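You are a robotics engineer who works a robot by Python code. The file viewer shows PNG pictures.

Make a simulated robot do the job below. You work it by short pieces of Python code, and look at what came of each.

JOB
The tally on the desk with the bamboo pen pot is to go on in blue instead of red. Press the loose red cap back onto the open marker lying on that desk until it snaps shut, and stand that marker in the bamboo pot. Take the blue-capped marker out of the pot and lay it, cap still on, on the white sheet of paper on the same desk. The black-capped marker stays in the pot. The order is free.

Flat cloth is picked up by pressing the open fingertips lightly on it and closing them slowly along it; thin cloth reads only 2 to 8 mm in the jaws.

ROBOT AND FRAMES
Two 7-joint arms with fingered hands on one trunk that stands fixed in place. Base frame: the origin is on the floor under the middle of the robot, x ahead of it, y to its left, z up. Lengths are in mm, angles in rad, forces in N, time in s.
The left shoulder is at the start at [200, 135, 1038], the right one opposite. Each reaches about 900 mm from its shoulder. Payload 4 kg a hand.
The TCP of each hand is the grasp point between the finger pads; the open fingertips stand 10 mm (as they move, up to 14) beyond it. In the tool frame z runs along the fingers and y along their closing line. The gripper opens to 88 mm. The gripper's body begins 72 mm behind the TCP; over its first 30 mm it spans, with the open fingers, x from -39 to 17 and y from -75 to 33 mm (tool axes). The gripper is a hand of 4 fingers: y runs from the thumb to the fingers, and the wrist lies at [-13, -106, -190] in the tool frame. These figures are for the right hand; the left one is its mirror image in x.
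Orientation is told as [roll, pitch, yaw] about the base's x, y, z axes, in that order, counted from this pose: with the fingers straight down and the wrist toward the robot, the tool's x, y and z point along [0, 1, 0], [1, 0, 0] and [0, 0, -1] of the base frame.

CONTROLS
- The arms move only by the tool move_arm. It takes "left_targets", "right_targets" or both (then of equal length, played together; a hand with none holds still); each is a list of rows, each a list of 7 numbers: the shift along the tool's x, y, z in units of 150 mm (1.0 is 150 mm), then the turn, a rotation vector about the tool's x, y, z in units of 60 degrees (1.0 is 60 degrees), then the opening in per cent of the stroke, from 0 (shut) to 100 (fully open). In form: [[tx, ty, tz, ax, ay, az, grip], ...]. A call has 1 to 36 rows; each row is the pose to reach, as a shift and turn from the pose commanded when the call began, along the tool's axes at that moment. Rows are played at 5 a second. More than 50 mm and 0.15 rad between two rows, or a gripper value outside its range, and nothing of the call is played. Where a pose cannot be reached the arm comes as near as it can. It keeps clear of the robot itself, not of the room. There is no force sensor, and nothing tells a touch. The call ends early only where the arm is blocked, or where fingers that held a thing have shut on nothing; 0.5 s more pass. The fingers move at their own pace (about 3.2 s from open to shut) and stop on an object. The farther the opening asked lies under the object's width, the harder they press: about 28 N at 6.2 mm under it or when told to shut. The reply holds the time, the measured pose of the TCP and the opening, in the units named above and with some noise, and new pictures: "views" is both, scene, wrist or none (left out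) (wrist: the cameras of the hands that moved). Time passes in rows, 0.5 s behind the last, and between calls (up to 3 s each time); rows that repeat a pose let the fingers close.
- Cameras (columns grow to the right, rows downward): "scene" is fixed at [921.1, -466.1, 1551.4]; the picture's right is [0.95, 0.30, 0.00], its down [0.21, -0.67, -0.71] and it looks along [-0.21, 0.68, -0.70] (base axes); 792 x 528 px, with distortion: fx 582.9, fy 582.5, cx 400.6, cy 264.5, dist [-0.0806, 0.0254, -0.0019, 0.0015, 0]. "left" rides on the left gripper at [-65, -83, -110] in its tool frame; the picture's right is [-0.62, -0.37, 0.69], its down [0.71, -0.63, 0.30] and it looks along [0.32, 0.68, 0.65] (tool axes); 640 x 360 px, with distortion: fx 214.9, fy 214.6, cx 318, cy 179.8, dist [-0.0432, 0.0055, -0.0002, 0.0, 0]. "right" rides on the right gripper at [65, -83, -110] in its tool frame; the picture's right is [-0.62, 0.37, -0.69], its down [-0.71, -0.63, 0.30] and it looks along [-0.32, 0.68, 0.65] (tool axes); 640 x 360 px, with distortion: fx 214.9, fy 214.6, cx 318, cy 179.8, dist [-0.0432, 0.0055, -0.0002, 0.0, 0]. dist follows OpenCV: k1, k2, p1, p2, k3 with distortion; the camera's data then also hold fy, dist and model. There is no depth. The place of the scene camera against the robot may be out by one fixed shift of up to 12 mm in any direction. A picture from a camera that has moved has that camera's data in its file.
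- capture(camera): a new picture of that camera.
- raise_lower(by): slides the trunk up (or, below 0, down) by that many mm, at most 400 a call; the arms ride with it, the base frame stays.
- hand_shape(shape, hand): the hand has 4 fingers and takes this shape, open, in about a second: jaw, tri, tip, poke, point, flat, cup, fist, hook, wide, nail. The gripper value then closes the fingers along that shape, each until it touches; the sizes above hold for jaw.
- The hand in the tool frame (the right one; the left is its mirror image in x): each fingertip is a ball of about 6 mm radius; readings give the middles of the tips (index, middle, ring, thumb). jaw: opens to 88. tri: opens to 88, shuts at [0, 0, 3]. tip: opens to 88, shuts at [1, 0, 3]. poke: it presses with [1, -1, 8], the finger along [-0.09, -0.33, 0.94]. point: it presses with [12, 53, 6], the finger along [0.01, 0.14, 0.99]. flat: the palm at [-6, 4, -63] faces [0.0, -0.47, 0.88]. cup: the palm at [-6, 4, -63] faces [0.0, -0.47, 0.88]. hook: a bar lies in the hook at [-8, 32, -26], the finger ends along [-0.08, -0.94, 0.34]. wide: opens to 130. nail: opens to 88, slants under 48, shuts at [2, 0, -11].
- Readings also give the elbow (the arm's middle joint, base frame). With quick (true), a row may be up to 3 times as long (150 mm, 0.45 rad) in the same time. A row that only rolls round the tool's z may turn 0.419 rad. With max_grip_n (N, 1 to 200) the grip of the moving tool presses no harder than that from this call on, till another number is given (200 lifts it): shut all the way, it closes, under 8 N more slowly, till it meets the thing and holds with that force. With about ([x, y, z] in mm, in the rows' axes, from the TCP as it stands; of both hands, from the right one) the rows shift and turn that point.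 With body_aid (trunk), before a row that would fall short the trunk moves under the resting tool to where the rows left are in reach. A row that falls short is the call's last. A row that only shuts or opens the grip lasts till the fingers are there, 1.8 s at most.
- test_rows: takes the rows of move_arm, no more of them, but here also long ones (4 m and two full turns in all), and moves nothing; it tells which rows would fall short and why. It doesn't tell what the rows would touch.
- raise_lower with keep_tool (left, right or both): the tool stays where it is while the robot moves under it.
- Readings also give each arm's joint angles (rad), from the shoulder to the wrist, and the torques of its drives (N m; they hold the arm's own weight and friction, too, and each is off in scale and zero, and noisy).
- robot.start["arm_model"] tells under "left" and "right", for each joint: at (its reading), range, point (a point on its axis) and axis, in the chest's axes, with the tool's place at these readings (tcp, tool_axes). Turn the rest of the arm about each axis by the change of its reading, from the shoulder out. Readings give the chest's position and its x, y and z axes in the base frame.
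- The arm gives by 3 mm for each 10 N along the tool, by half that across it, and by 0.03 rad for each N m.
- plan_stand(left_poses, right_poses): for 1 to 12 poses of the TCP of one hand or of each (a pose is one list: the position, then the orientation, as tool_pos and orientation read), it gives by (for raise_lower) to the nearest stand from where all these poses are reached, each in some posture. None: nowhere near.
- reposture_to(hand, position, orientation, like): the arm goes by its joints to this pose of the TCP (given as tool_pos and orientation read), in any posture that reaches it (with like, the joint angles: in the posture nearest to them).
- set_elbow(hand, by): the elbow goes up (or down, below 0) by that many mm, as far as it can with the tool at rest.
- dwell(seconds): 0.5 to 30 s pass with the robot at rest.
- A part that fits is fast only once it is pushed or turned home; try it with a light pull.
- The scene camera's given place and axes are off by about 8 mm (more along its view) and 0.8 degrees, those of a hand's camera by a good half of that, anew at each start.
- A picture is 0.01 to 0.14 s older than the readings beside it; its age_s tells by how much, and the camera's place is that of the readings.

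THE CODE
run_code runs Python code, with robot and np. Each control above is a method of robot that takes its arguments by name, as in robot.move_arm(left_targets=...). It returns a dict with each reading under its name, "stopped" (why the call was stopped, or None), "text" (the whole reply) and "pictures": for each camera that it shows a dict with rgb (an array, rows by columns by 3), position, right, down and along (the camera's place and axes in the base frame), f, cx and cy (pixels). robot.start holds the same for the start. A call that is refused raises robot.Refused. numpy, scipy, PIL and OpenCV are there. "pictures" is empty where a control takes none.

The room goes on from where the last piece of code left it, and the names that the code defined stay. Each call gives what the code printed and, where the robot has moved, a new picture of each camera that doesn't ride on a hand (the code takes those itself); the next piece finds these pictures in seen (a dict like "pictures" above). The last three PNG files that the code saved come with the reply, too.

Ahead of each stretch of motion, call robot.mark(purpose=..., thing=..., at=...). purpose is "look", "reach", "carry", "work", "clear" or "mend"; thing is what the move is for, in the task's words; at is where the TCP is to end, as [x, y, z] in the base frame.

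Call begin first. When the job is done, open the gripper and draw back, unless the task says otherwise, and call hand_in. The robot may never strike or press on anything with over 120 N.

Request:
begin()

```text
The code runs in /workdir/runs/start0.
time_s: 0.0
left_tool_pos: [529.3, 286.7, 1129.6]
left_orientation: [0.0, 0.001, 0.0]
left_grip_width: 87.7
left_shape: jaw
left_fingertips: [[-5.2, 49.1, 2.8], [8.9, 50.2, 2.3], [23.6, 50.0, 0.0], [-0.3, -50.1, 1.3]]
left_joint angles: [0.483, -0.206, -0.133, 2.133, 0.508, 0.731, -0.918]
left_joint torques: [0.07, -3.99, 0.23, -7.13, 0.31, -0.3, 0.02]
left_elbow: [164.3, 121.2, 1399.3]
right_tool_pos: [599.0, -189.8, 1116.9]
right_orientation: [0.0, 0.003, 0.001]
right_grip_width: 87.6
right_shape: jaw
right_fingertips: [[5.7, 48.4, 2.5], [-9.1, 49.2, 3.0], [-23.6, 50.3, -0.4], [0.7, -50.5, 1.2]]
right_joint angles: [0.185, -0.124, -0.037, 2.105, 0.251, 0.541, -0.398]
right_joint torques: [-0.2, -5.95, 0.33, -4.99, 0.1, -0.62, 0.07]
right_elbow: [191.9, -134.4, 1401.0]
trunk travel left (down, up): [-493.0, 277.0]
chest position: [201.7, 0.4, 1038.2]
chest axes: [[1.0, 0.0, -0.001], [0.0, 1.0, 0.0], [0.001, 0.0, 1.0]]
at 0 s; pictures: scene
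```

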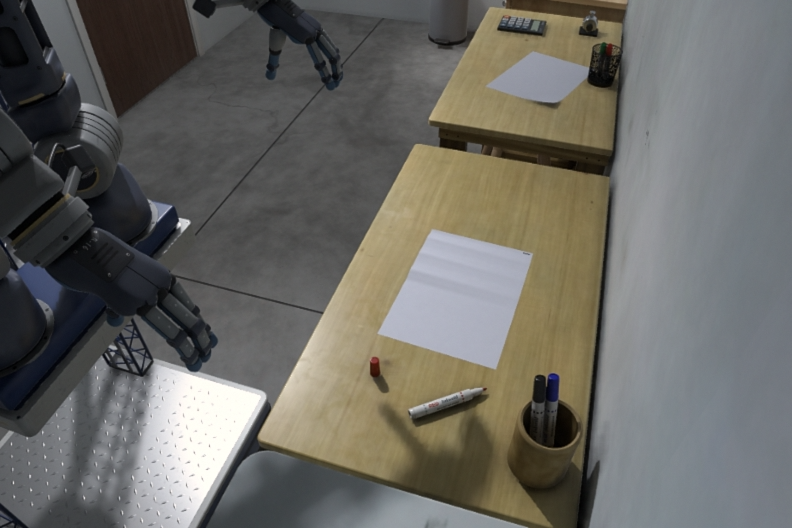

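```python
from PIL import Image
import cv2
print(robot.start.keys())
print(robot.start['arm_model'])
P={}
for c in ['scene','left','right']:
    r=robot.capture(camera=c)
    p=r['pictures'][c]; P[c]=p
    print(c,{k:v for k,v in p.items() if k!='rgb'})
    Image.fromarray(p['rgb']).save(c+'.png')
im=Image.fromarray(P['scene']['rgb']).crop((340,330,610,510)).resize((1350,900),Image.BICUBIC);im.save('crop.png')
```

```text
dict_keys(['stopped', 'text', 'time_s', 'left_tool_pos', 'left_orientation', 'left_grip_width', 'left_shape', 'left_fingertips', 'left_joint angles', 'left_joint torques', 'left_elbow', 'right_tool_pos', 'right_orientation', 'right_grip_width', 'right_shape', 'right_fingertips', 'right_joint angles', 'right_joint torques', 'right_elbow', 'trunk travel left (down, up)', 'chest position', 'chest axes', 'pictures', 'arm_model'])
{'left': {'at': [0.48276, -0.20543, -0.13212, 2.13349, 0.50719, 0.73042, -0.91857], 'range': [[-2.16421, 2.16421], [-1.46608, 2.05949], [-2.56563, 2.56563], [0.03491, 2.56563], [-2.86234, 2.86234], [-2.00713, 2.00713], [-3.00197, 3.00197]], 'point': [[-0.9, 135.0, -149.5], [-1.1, 135.0, 0.5], [-20.7, 124.7, 106.3], [-37.0, 121.8, 360.8], [52.0, 184.3, 359.6], [219.8, 299.5, 283.4], [262.0, 299.5, 227.6]], 'axis': [[-0.001, 0.0, 1.0], [-0.4642, 0.8857, -0.0005], [0.1817, 0.0947, -0.9788], [-0.5744, 0.8181, -0.0275], [-0.772, -0.5303, 0.3503], [-0.6342, 0.607, -0.4788], [-0.6026, -0.0001, 0.7981]], 'slides': [False, False, False, False, False, False, False], 'tcp': [325.9, 286.9, 93.7], 'tool_axes': [[0.0001, 1.0, 0.0001], [1.0, -0.0001, 0.0009], [0.0009, 0.0001, -1.0]]}, 'right': {'at': [0.18535, -0.12427, -0.03648, 2.10469, 0.25168, 0.54175, -0.39741], 'range': [[-2.16421, 2.16421], [-1.46608, 2.05949], [-2.56563, 2.56563], [0.03491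, 2.56563], [-2.86234, 2.86234], [-2.00713, 2.00713], [-3.00197, 3.00197]], 'point': [[-0.9, -135.0, -149.5], [-1.1, -135.0, 0.5], [-14.4, -132.6, 107.8], [-9.6, -134.9, 362.7], [96.3, -158.7, 356.0], [291.0, -202.1, 269.7], [333.2, -202.1, 213.8]], 'axis': [[0.001, 0.0, -1.0], [0.1842, 0.9829, 0.0002], [-0.1229, 0.0228, 0.9922], [0.2196, 0.9756, 0.0048], [0.8957, -0.1996, -0.3973], [0.3089, 0.9221, 0.2331], [0.6025, -0.0001, -0.7981]], 'slides': [False, False, False, False, False, False, False], 'tcp': [397.1, -189.5, 79.9], 'tool_axes': [[0.0001, 1.0, -0.0001], [1.0, -0.0001, 0.0009], [0.0009, -0.0001, -1.0]]}}
scene {'position': array([ 921.1, -466.1, 1551.4]), 'right': array([0.954 , 0.2998, 0.    ]), 'down': array([ 0.2102, -0.6691, -0.7128]), 'along': array([-0.2137,  0.6801, -0.7013]), 'f': 582.9, 'cx': 400.6, 'cy': 264.5, 'fy': 582.5, 'dist': array([-0.0806,  0.0254, -0.0019,  0.0015,  0.    ]), 'model': 'radial', 'age_s': 0.042}
left {'position': array([ 445.9,  223.6, 1240.9]), 'right': array([-0.369 , -0.6192, -0.6931]), 'down': array([-0.6299,  0.715 , -0.3036]), 'along': array([ 0.6835,  0.3246, -0.6539]), 'f': 214.9, 'cx': 318.0, 'cy': 179.8, 'fy': 214.6, 'dist': array([-0.0432,  0.0055, -0.0002,  0.    ,  0.    ]), 'model': 'radial', 'age_s': 0.041}
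right {'position': array([ 516. , -125.5, 1225.8]), 'right': array([ 0.3693, -0.6203,  0.692 ]), 'down': array([-0.6306, -0.7142, -0.3037]), 'along': array([ 0.6826, -0.3242, -0.655 ]), 'f': 214.9, 'cx': 318.0, 'cy': 179.8, 'fy': 214.6, 'dist': array([-0.0432,  0.0055, -0.0002,  0.    ,  0.    ]), 'model': 'radial', 'age_s': 0.034}
at 0 s; pictures: left.png, right.png, crop.png
```

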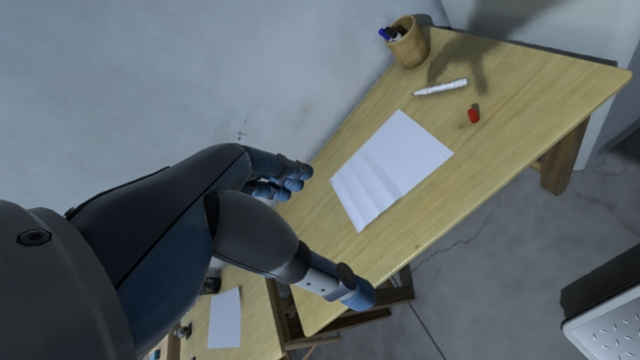

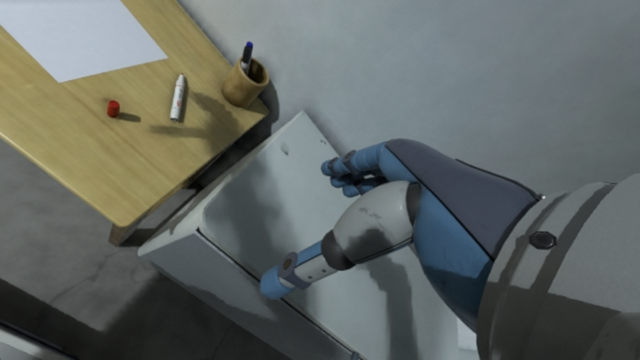

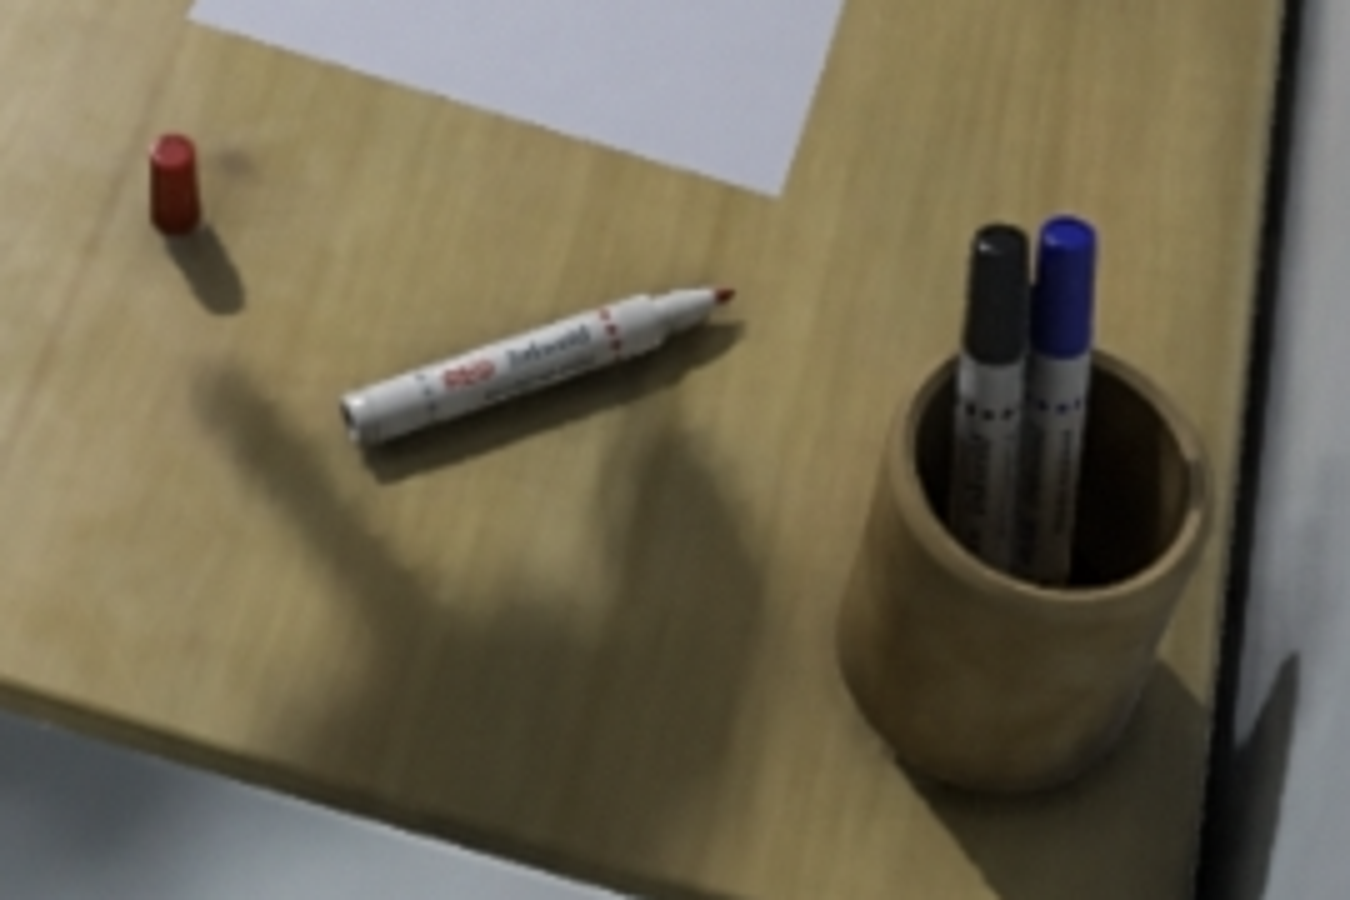

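```python
def avg(c,n=8):
    ps=[robot.capture(camera=c)['pictures'][c] for _ in range(n)]
    p=dict(ps[-1]); p['rgb']=np.mean([q['rgb'].astype(float) for q in ps],0)
    for k in ['position','right','down','along']: p[k]=np.mean([q[k] for q in ps],0)
    return p
def Kof(p): return np.array([[p['f'],0,p['cx']],[0,p['fy'],p['cy']],[0,0,1.]])
def Rof(p):
    R=np.array([p['right'],p['down'],p['along']]); u,s,vt=np.linalg.svd(R); return u@vt
def ray(p,uv):
    x=cv2.undistortPointsIter(np.array([[uv]],float),Kof(p),np.array(p['dist'],float),None,None,(3,100,1e-9))[0,0]
    d=Rof(p).T@np.array([x[0],x[1],1]); return np.array(p['position'],float),d/np.linalg.norm(d)
def proj(p,X):
    X=np.atleast_2d(np.array(X,float)); Y=(X-p['position'])@Rof(p).T
    return cv2.projectPoints(Y,np.zeros(3),np.zeros(3),Kof(p),np.array(p['dist'],float))[0][:,0]
def onz(p,uv,z):
    o,d=ray(p,uv); return o+d*(z-o[2])/d[2]
def tri(obs):
    A=np.zeros((3,3));b=np.zeros(3);rs=[ray(p,uv) for p,uv in obs]
    for o,d in rs:
        M=np.eye(3)-np.outer(d,d);A+=M;b+=M@o
    X=np.linalg.solve(A,b)
    return X,[round(float(np.linalg.norm(np.cross(X-o,d))),1) for o,d in rs]
from PIL import ImageDraw
def zoom(p,box,s,name,pts=None,gain=1.0,grid=10,gamma=1.0):
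    a=np.clip(255*(np.clip(p['rgb']*gain,0,255)/255.)**gamma,0,255).astype(np.uint8)
    im=Image.fromarray(a).crop(box).resize(((box[2]-box[0])*s,(box[3]-box[1])*s),Image.BICUBIC)
    d=ImageDraw.Draw(im)
    if grid:
        for x in range(-(-box[0]//grid)*grid,box[2],grid):
            X=(x-box[0]+.5)*s; d.line([X,0,X,8],fill='yellow'); d.text((X+2,8),str(x),fill='yellow')
            for y in range(-(-box[1]//grid)*grid,box[3],grid):
                Y=(y-box[1]+.5)*s; d.ellipse([X-1,Y-1,X+1,Y+1],fill='cyan')
        for y in range(-(-box[1]//grid)*grid,box[3],grid):
            Y=(y-box[1]+.5)*s; d.line([0,Y,8,Y],fill='yellow'); d.text((10,Y-5),str(y),fill='yellow')
    if pts is not None:
        for u,v in pts:
            X=(u-box[0]+.5)*s;Y=(v-box[1]+.5)*s; d.ellipse([X-1.5,Y-1.5,X+1.5,Y+1.5],fill='lime')
    im.save(name)
np.set_printoptions(precision=2,suppress=True)
P0={c:avg(c) for c in ['scene','left','right']}
zoom(P0['scene'],(355,345,505,435),9,'a.png')
zoom(P0['left'],(365,5,505,135),8,'b.png')
zoom(P0['right'],(95,30,285,135),7,'c.png')
```

```text
at 0 s; pictures: a.png, b.png, c.png
```

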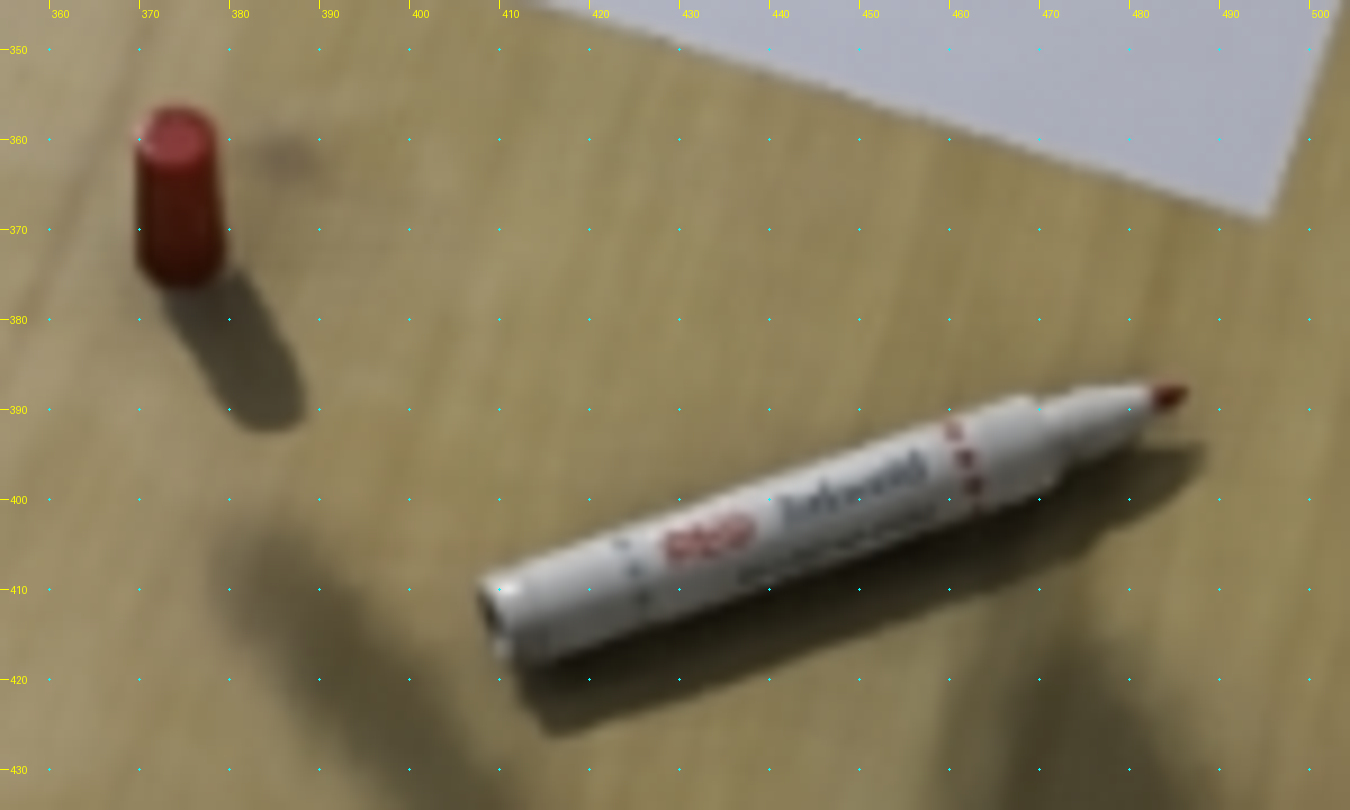

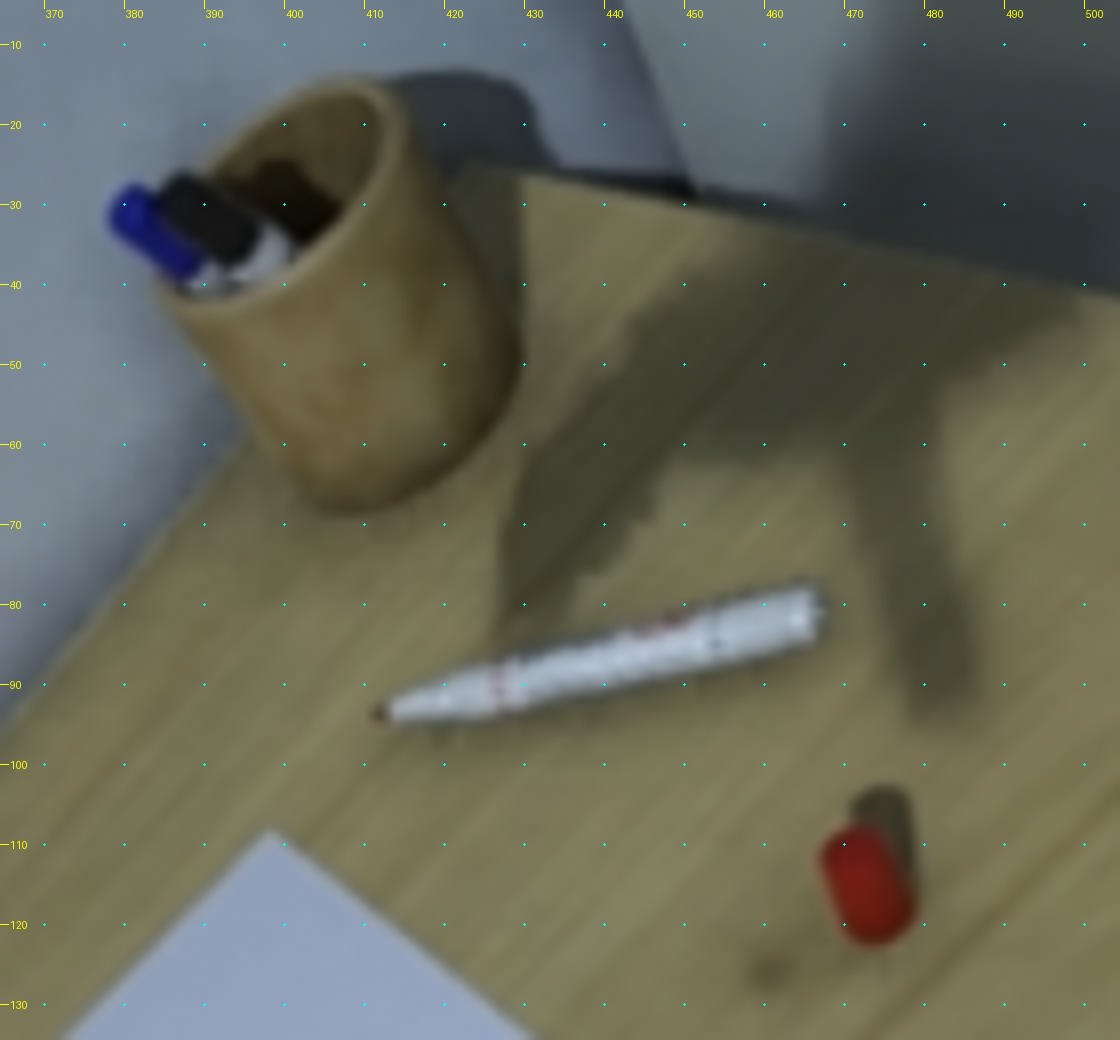

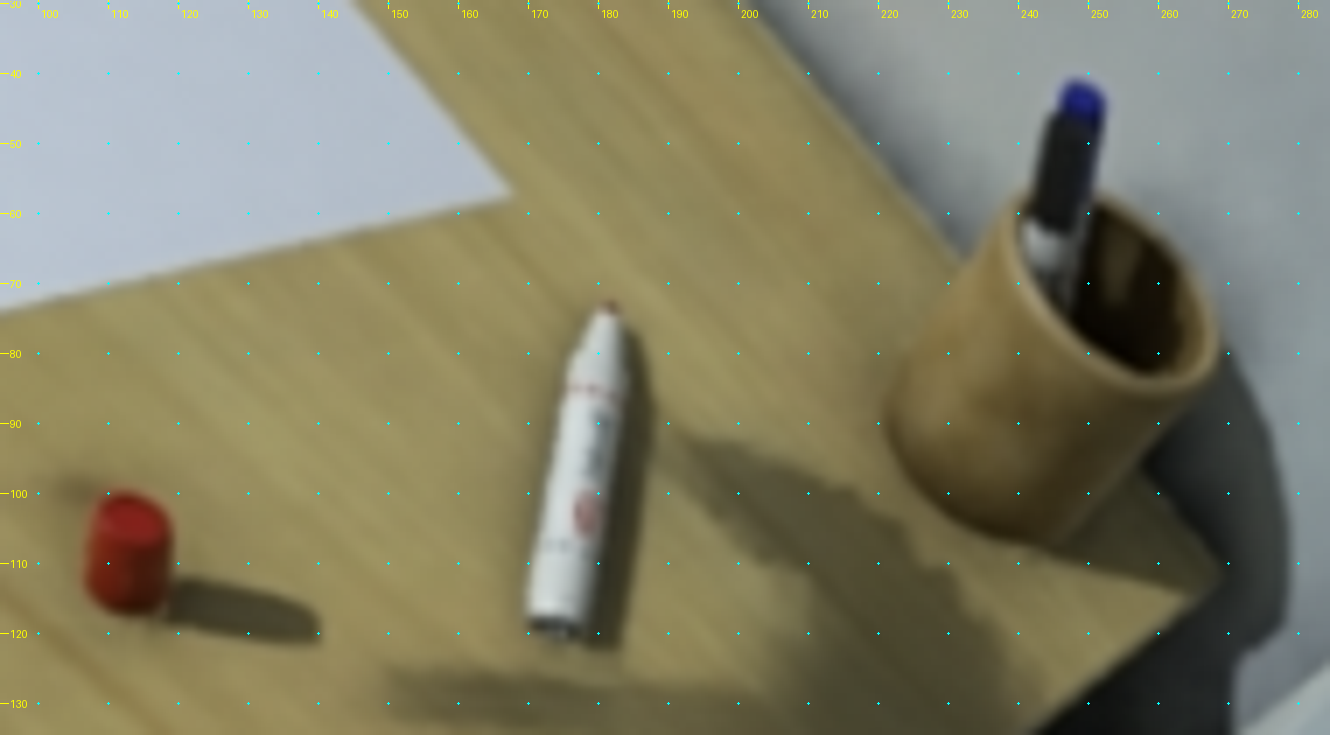

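```python
zoom(P0['scene'],(495,360,605,500),8,'a.png',gain=1.3,gamma=0.8)
zoom(P0['left'],(280,0,640,345),4,'b.png',grid=20)
zoom(P0['right'],(0,0,330,260),4,'c.png',grid=20)
def sub(p,uv,w=4):
    g=cv2.cvtColor(p['rgb'].astype(np.uint8),cv2.COLOR_RGB2LAB)[:,:,2].copy()
    return cv2.cornerSubPix(g,np.array([[uv]],np.float32),(w,w),(-1,-1),(3,50,1e-3))[0,0]
S,L,R_=P0['scene'],P0['left'],P0['right']
for p,l in [(S,[(433,230),(533,252),(495,369),(378,333)]),(L,[(359,233),(329,180),(398,108),(454,153)]),(R_,[(167,57),(58,82)])]:
    print([sub(p,u) for u in l])
```

```text
[array([431.92, 228.47], dtype=float32), array([532.6 , 253.13], dtype=float32), array([495.36, 368.91], dtype=float32), array([376.65, 332.98], dtype=float32)]
[array([358.12, 232.79], dtype=float32), array([328.57, 179.58], dtype=float32), array([398.25, 108.29], dtype=float32), array([453.94, 152.95], dtype=float32)]
[array([167.7 ,  57.52], dtype=float32), array([58.47, 82.47], dtype=float32)]
at 0 s; pictures: a.png, b.png, c.png
```

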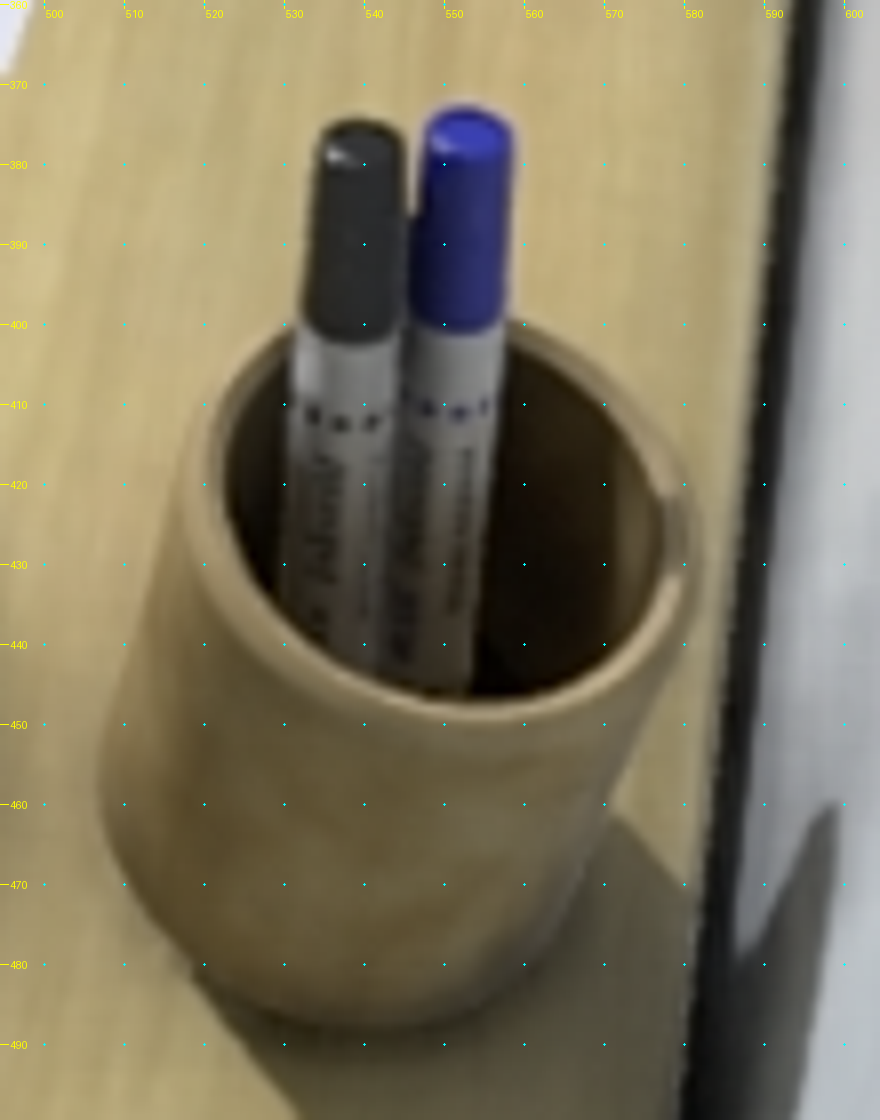

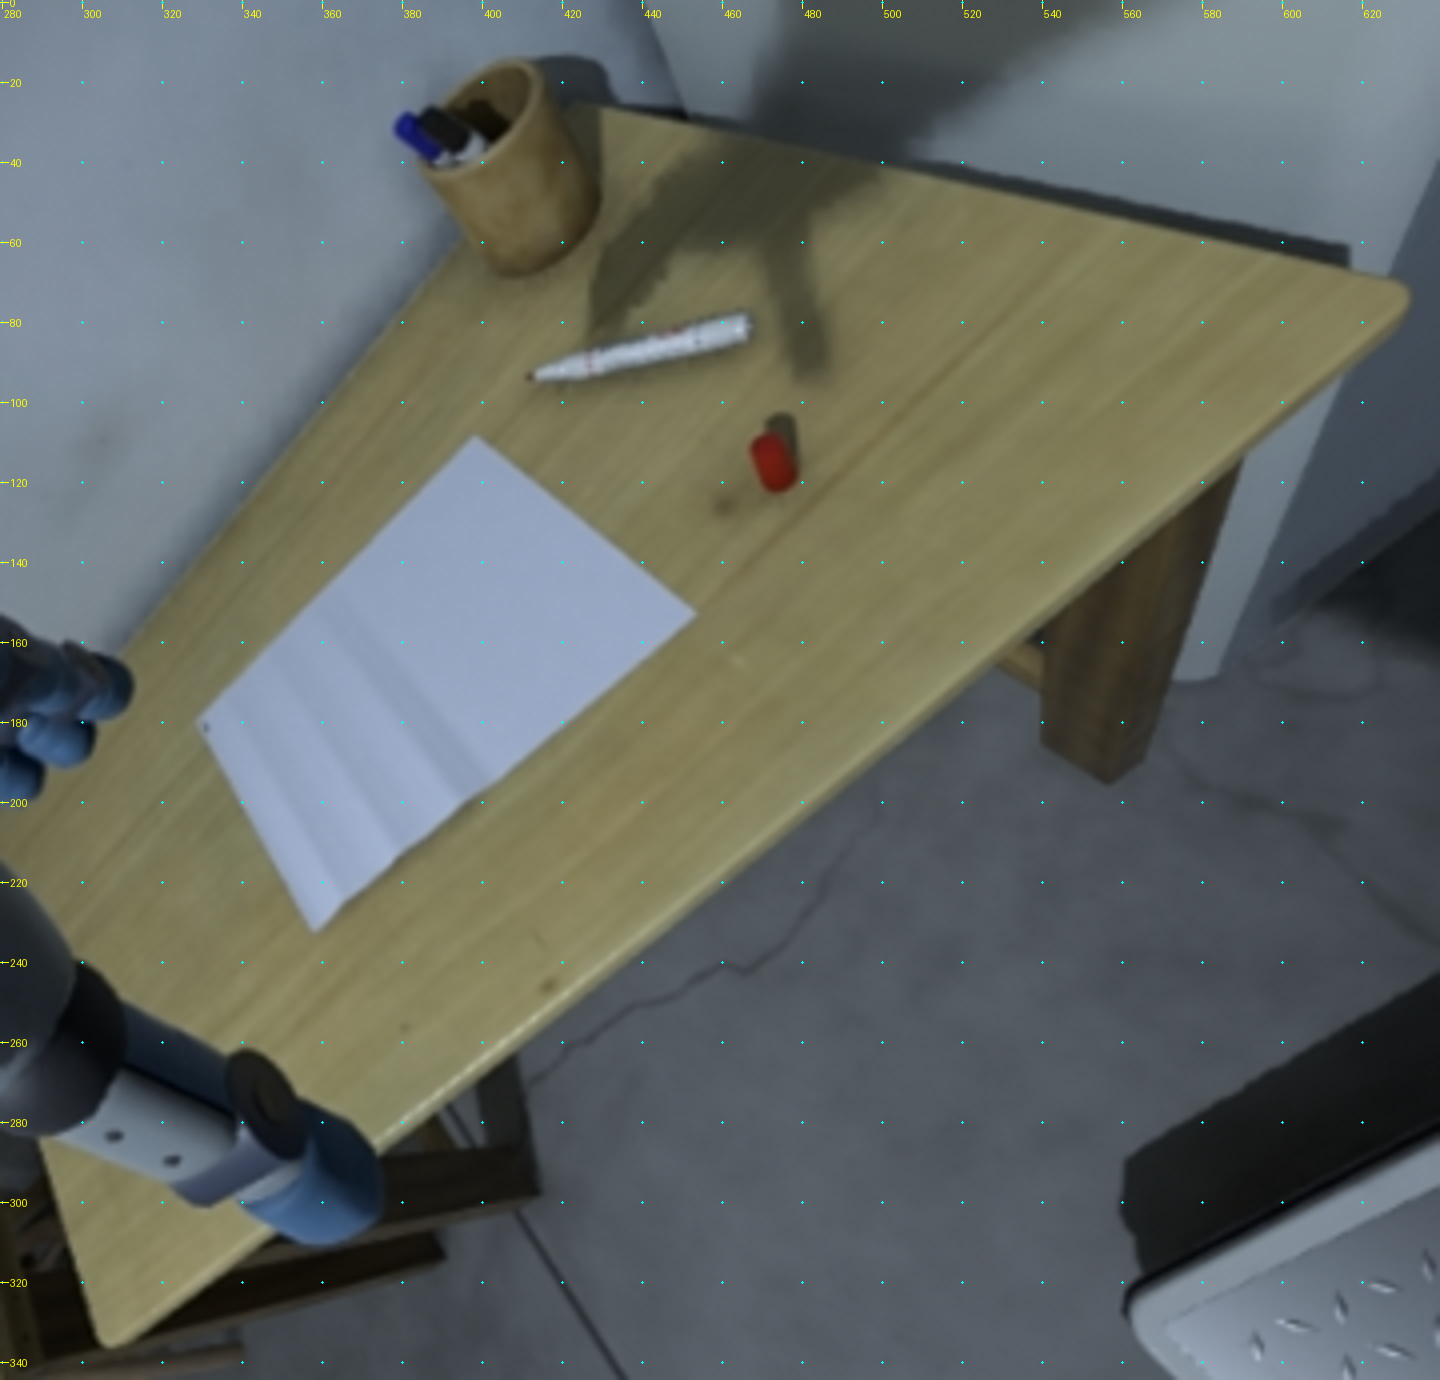

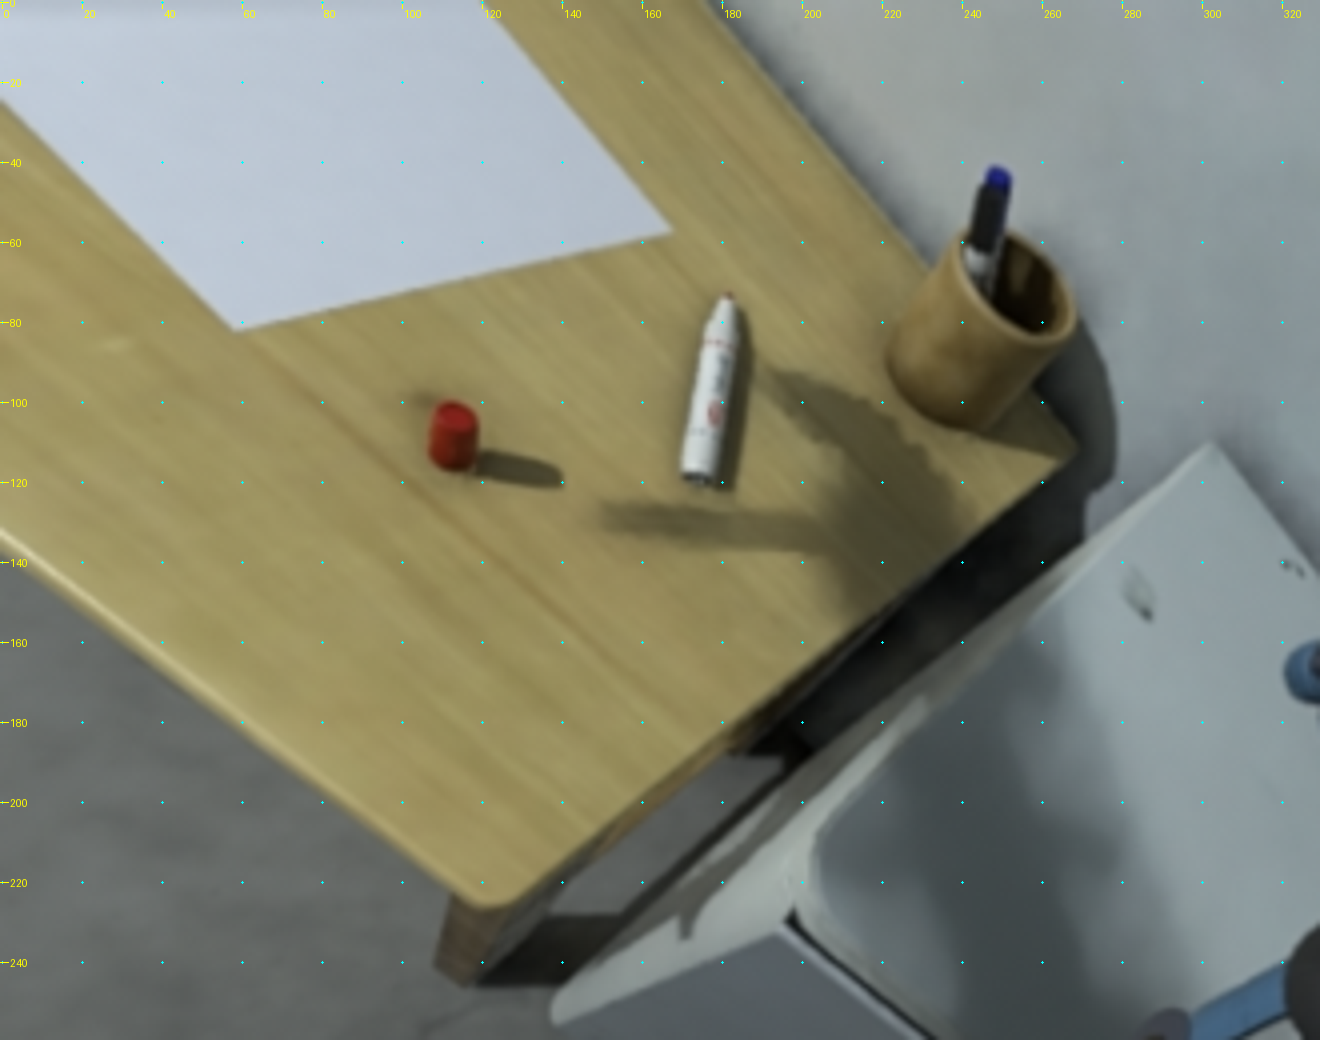

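```python
OBS={
'pA':{'S':(432.5,229.3),'L':(358.1,232.8)},
'pB':{'S':(532.6,253.1),'L':(328.5,179.6)},
'pC':{'S':(495.5,369.0),'L':(398.25,108.2),'R':(167.8,57.5)},
'pD':{'S':(377.3,333.0),'L':(454,152.95),'R':(58.4,82.5)},
'nib':{'S':(484.5,388.6),'L':(412,93.5),'R':(181.6,73.6)},
'butt':{'S':(409.5,413.3),'L':(466.3,81.2),'R':(173.8,118.5)},
'captop':{'S':(374,359.7),'L':(471.5,112),'R':(113.2,104)},
'knot':{'S':(386,362),'L':(460.5,126)},
'bluetop':{'S':(552.8,376.3),'L':(381,30.5),'R':(249.2,44)},
'blacktop':{'S':(539.6,377.6),'L':(387,29.3),'R':(247.7,48.5)},
'rim':{'S':(550.3,423.5),'L':(400,28.8),'R':(253.5,70.7)},
}
C={'S':S,'L':L,'R':R_}
for k,o in OBS.items():
    print(k,*tri([(C[c],u) for c,u in o.items()]))
    if 'R' in o: print('    LR',*tri([(C[c],o[c]) for c in 'LR']))
zoom(S,(90,270,230,380),8,'a.png',gain=1.5,gamma=.7)
zoom(S,(250,10,360,100),10,'b.png',gain=1.5,gamma=.7)
zoom(S,(360,215,550,380),6,'c.png')
```

```text
pA [708.5  444.08 742.62] [3.8, 3.8]
pB [921.49 431.6  745.62] [4.0, 4.0]
pC [902.06 133.51 746.58] [7.8, 2.9, 7.8]
    LR [892.28 134.79 760.22] [0.7, 0.7]
pD [689.01 146.53 747.39] [7.7, 1.3, 7.0]
    LR [686.32 148.4  757.49] [0.8, 0.8]
nib [892.78  84.81 754.73] [8.2, 3.1, 8.5]
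    LR [882.23  87.34 769.45] [0.6, 0.6]
butt [791.63   5.44 755.02] [8.9, 2.4, 8.9]
    LR [784.58  10.37 769.26] [0.3, 0.3]
captop [711.82  67.52 780.38] [7.8, 1.2, 7.3]
    LR [708.6   70.66 790.29] [1.0, 1.0]
knot [724.95  88.8  743.37] [4.5, 4.5]
bluetop [981.35  30.62 898.32] [5.7, 3.9, 6.8]
    LR [968.93  33.24 908.03] [1.9, 1.9]
blacktop [965.    23.23 898.03] [5.5, 3.1, 5.9]
    LR [955.23  25.87 906.31] [1.2, 1.2]
rim [991.56 -11.4  850.26] [6.6, 4.7, 9.4]
    LR [971.96  -6.84 865.97] [1.0, 1.0]
at 0 s; pictures: a.png, b.png, c.png
```

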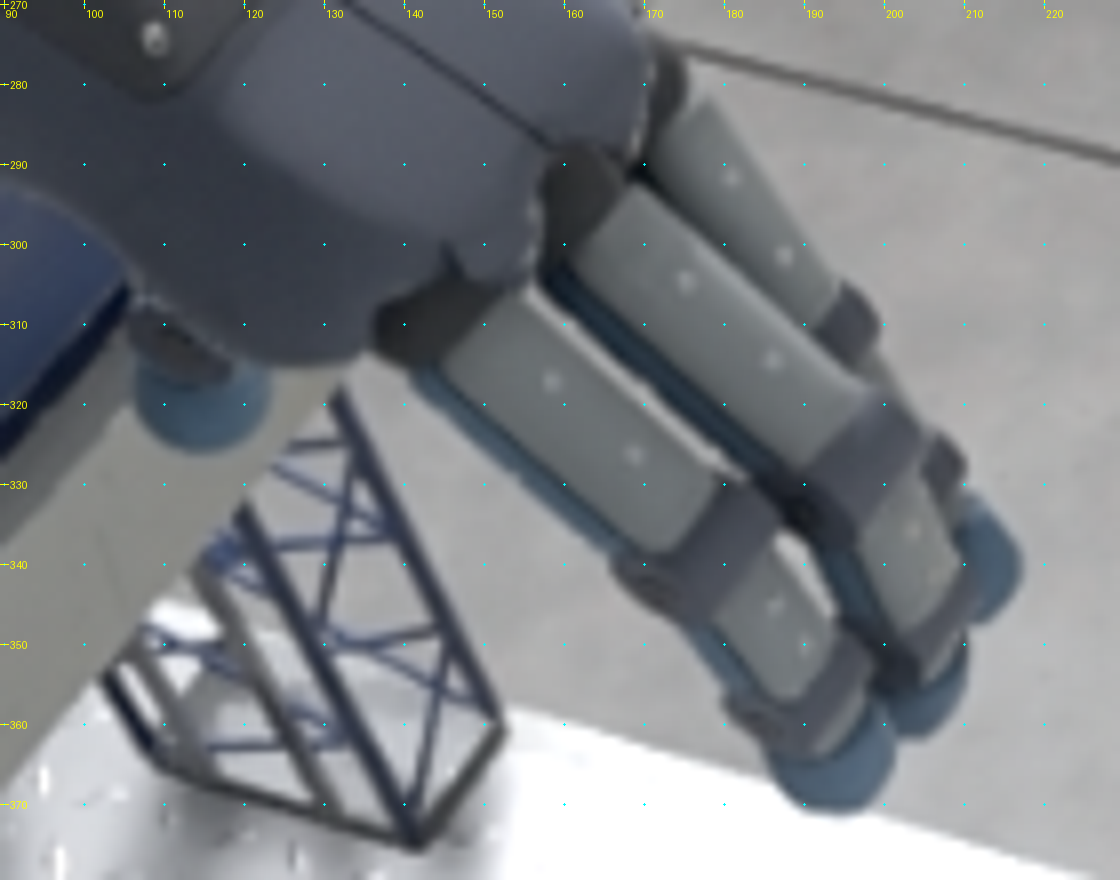

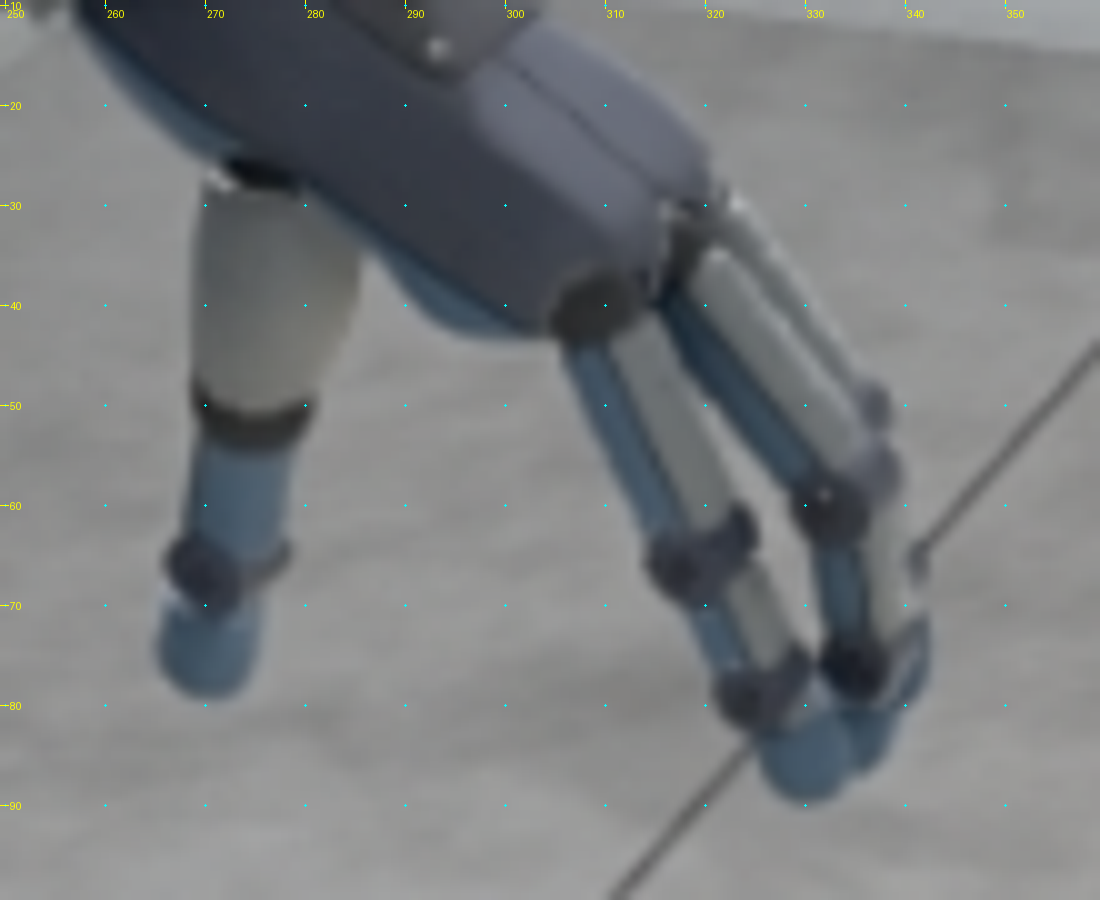

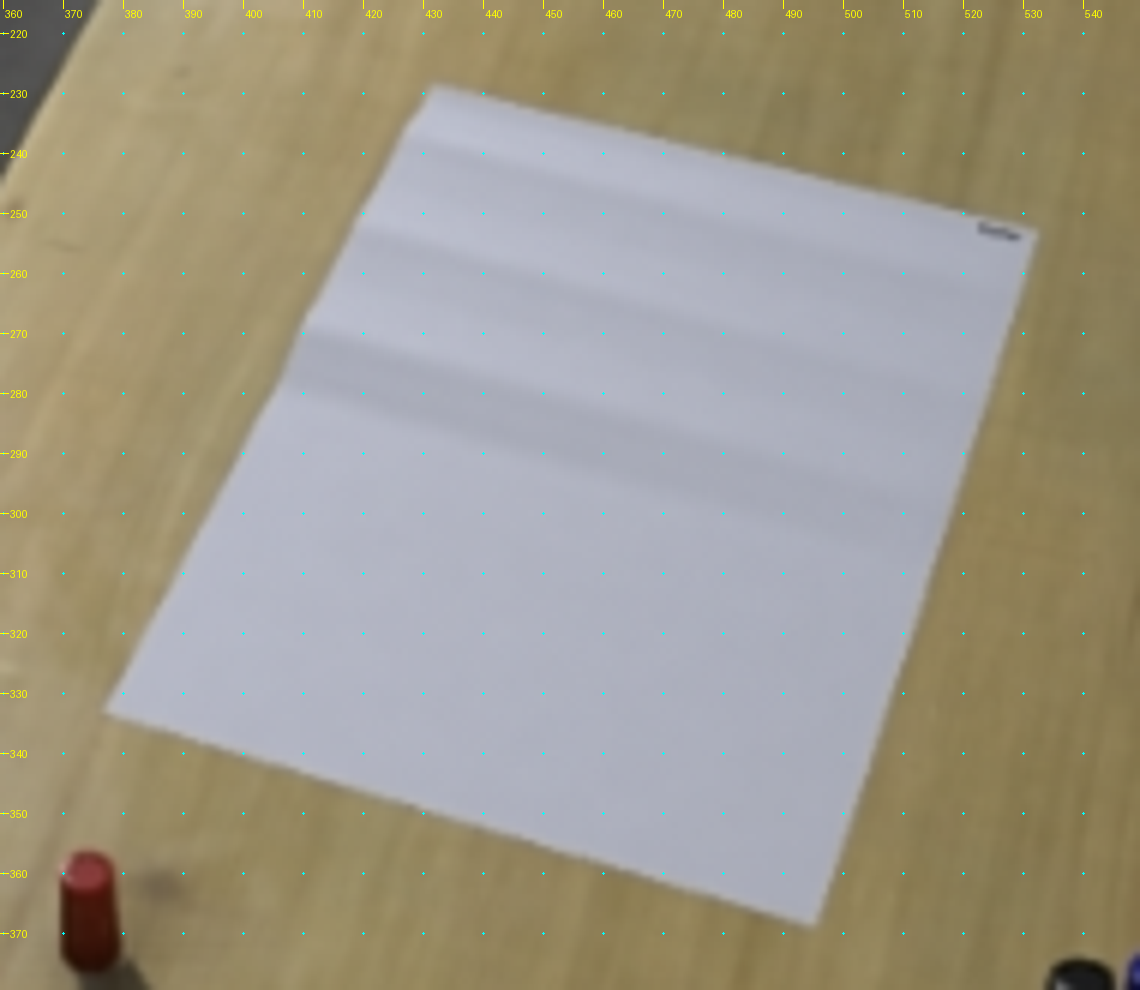

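```python
from scipy.spatial.transform import Rotation as Rot, Slerp
R0=np.array([[0,1,0],[1,0,0],[0,0,-1.]]).T
def o2R(o): return Rot.from_euler('xyz',o).as_matrix()@R0
def R2o(R): return Rot.from_matrix(R@R0.T).as_euler('xyz')
def pose(r,h): return np.array(r[h+'_tool_pos'],float),o2R(r[h+'_orientation'])
rs=[robot.capture(camera='scene') for _ in range(10)]
print(rs[0].keys())
for h in ['left','right']:
    for k in ['_tool_pos','_orientation','_fingertips','_joint torques']:
        if h+k in rs[0]:
            a=np.array([r[h+k] for r in rs]); print(h+k,a.mean(0).round(4).tolist(),a.std(0).max())
def tips(r,h):
    t,R=pose(r,h); return np.array(r[h+'_fingertips'])@R.T+t
st=robot.start
for h in ['left','right']:
    print(h,'scene',proj(S,tips(st,h)),'own',proj(P0[h],tips(st,h)))
zoom(L,(220,130,400,320),6,'a.png',pts=proj(L,tips(st,'left')),gain=1.5,gamma=.7)
zoom(R_,(240,130,420,320),6,'b.png',pts=proj(R_,tips(st,'right')),gain=1.3,gamma=.7)
```

```text
dict_keys(['stopped', 'text', 'taken', 'pictures'])
left scene [[333.06  87.21]
 [337.19  82.82]
 [340.53  77.16]
 [275.62  76.26]] own [[311.43 171.16]
 [300.82 181.87]
 [289.24 192.92]
 [366.77 285.22]]
right scene [[217.78 332.04]
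 [210.84 344.15]
 [203.12 353.99]
 [129.15 310.92]] own [[327.05 171.35]
 [337.25 183.29]
 [350.15 192.91]
 [272.56 287.45]]
at 0 s; pictures: a.png, b.png
```

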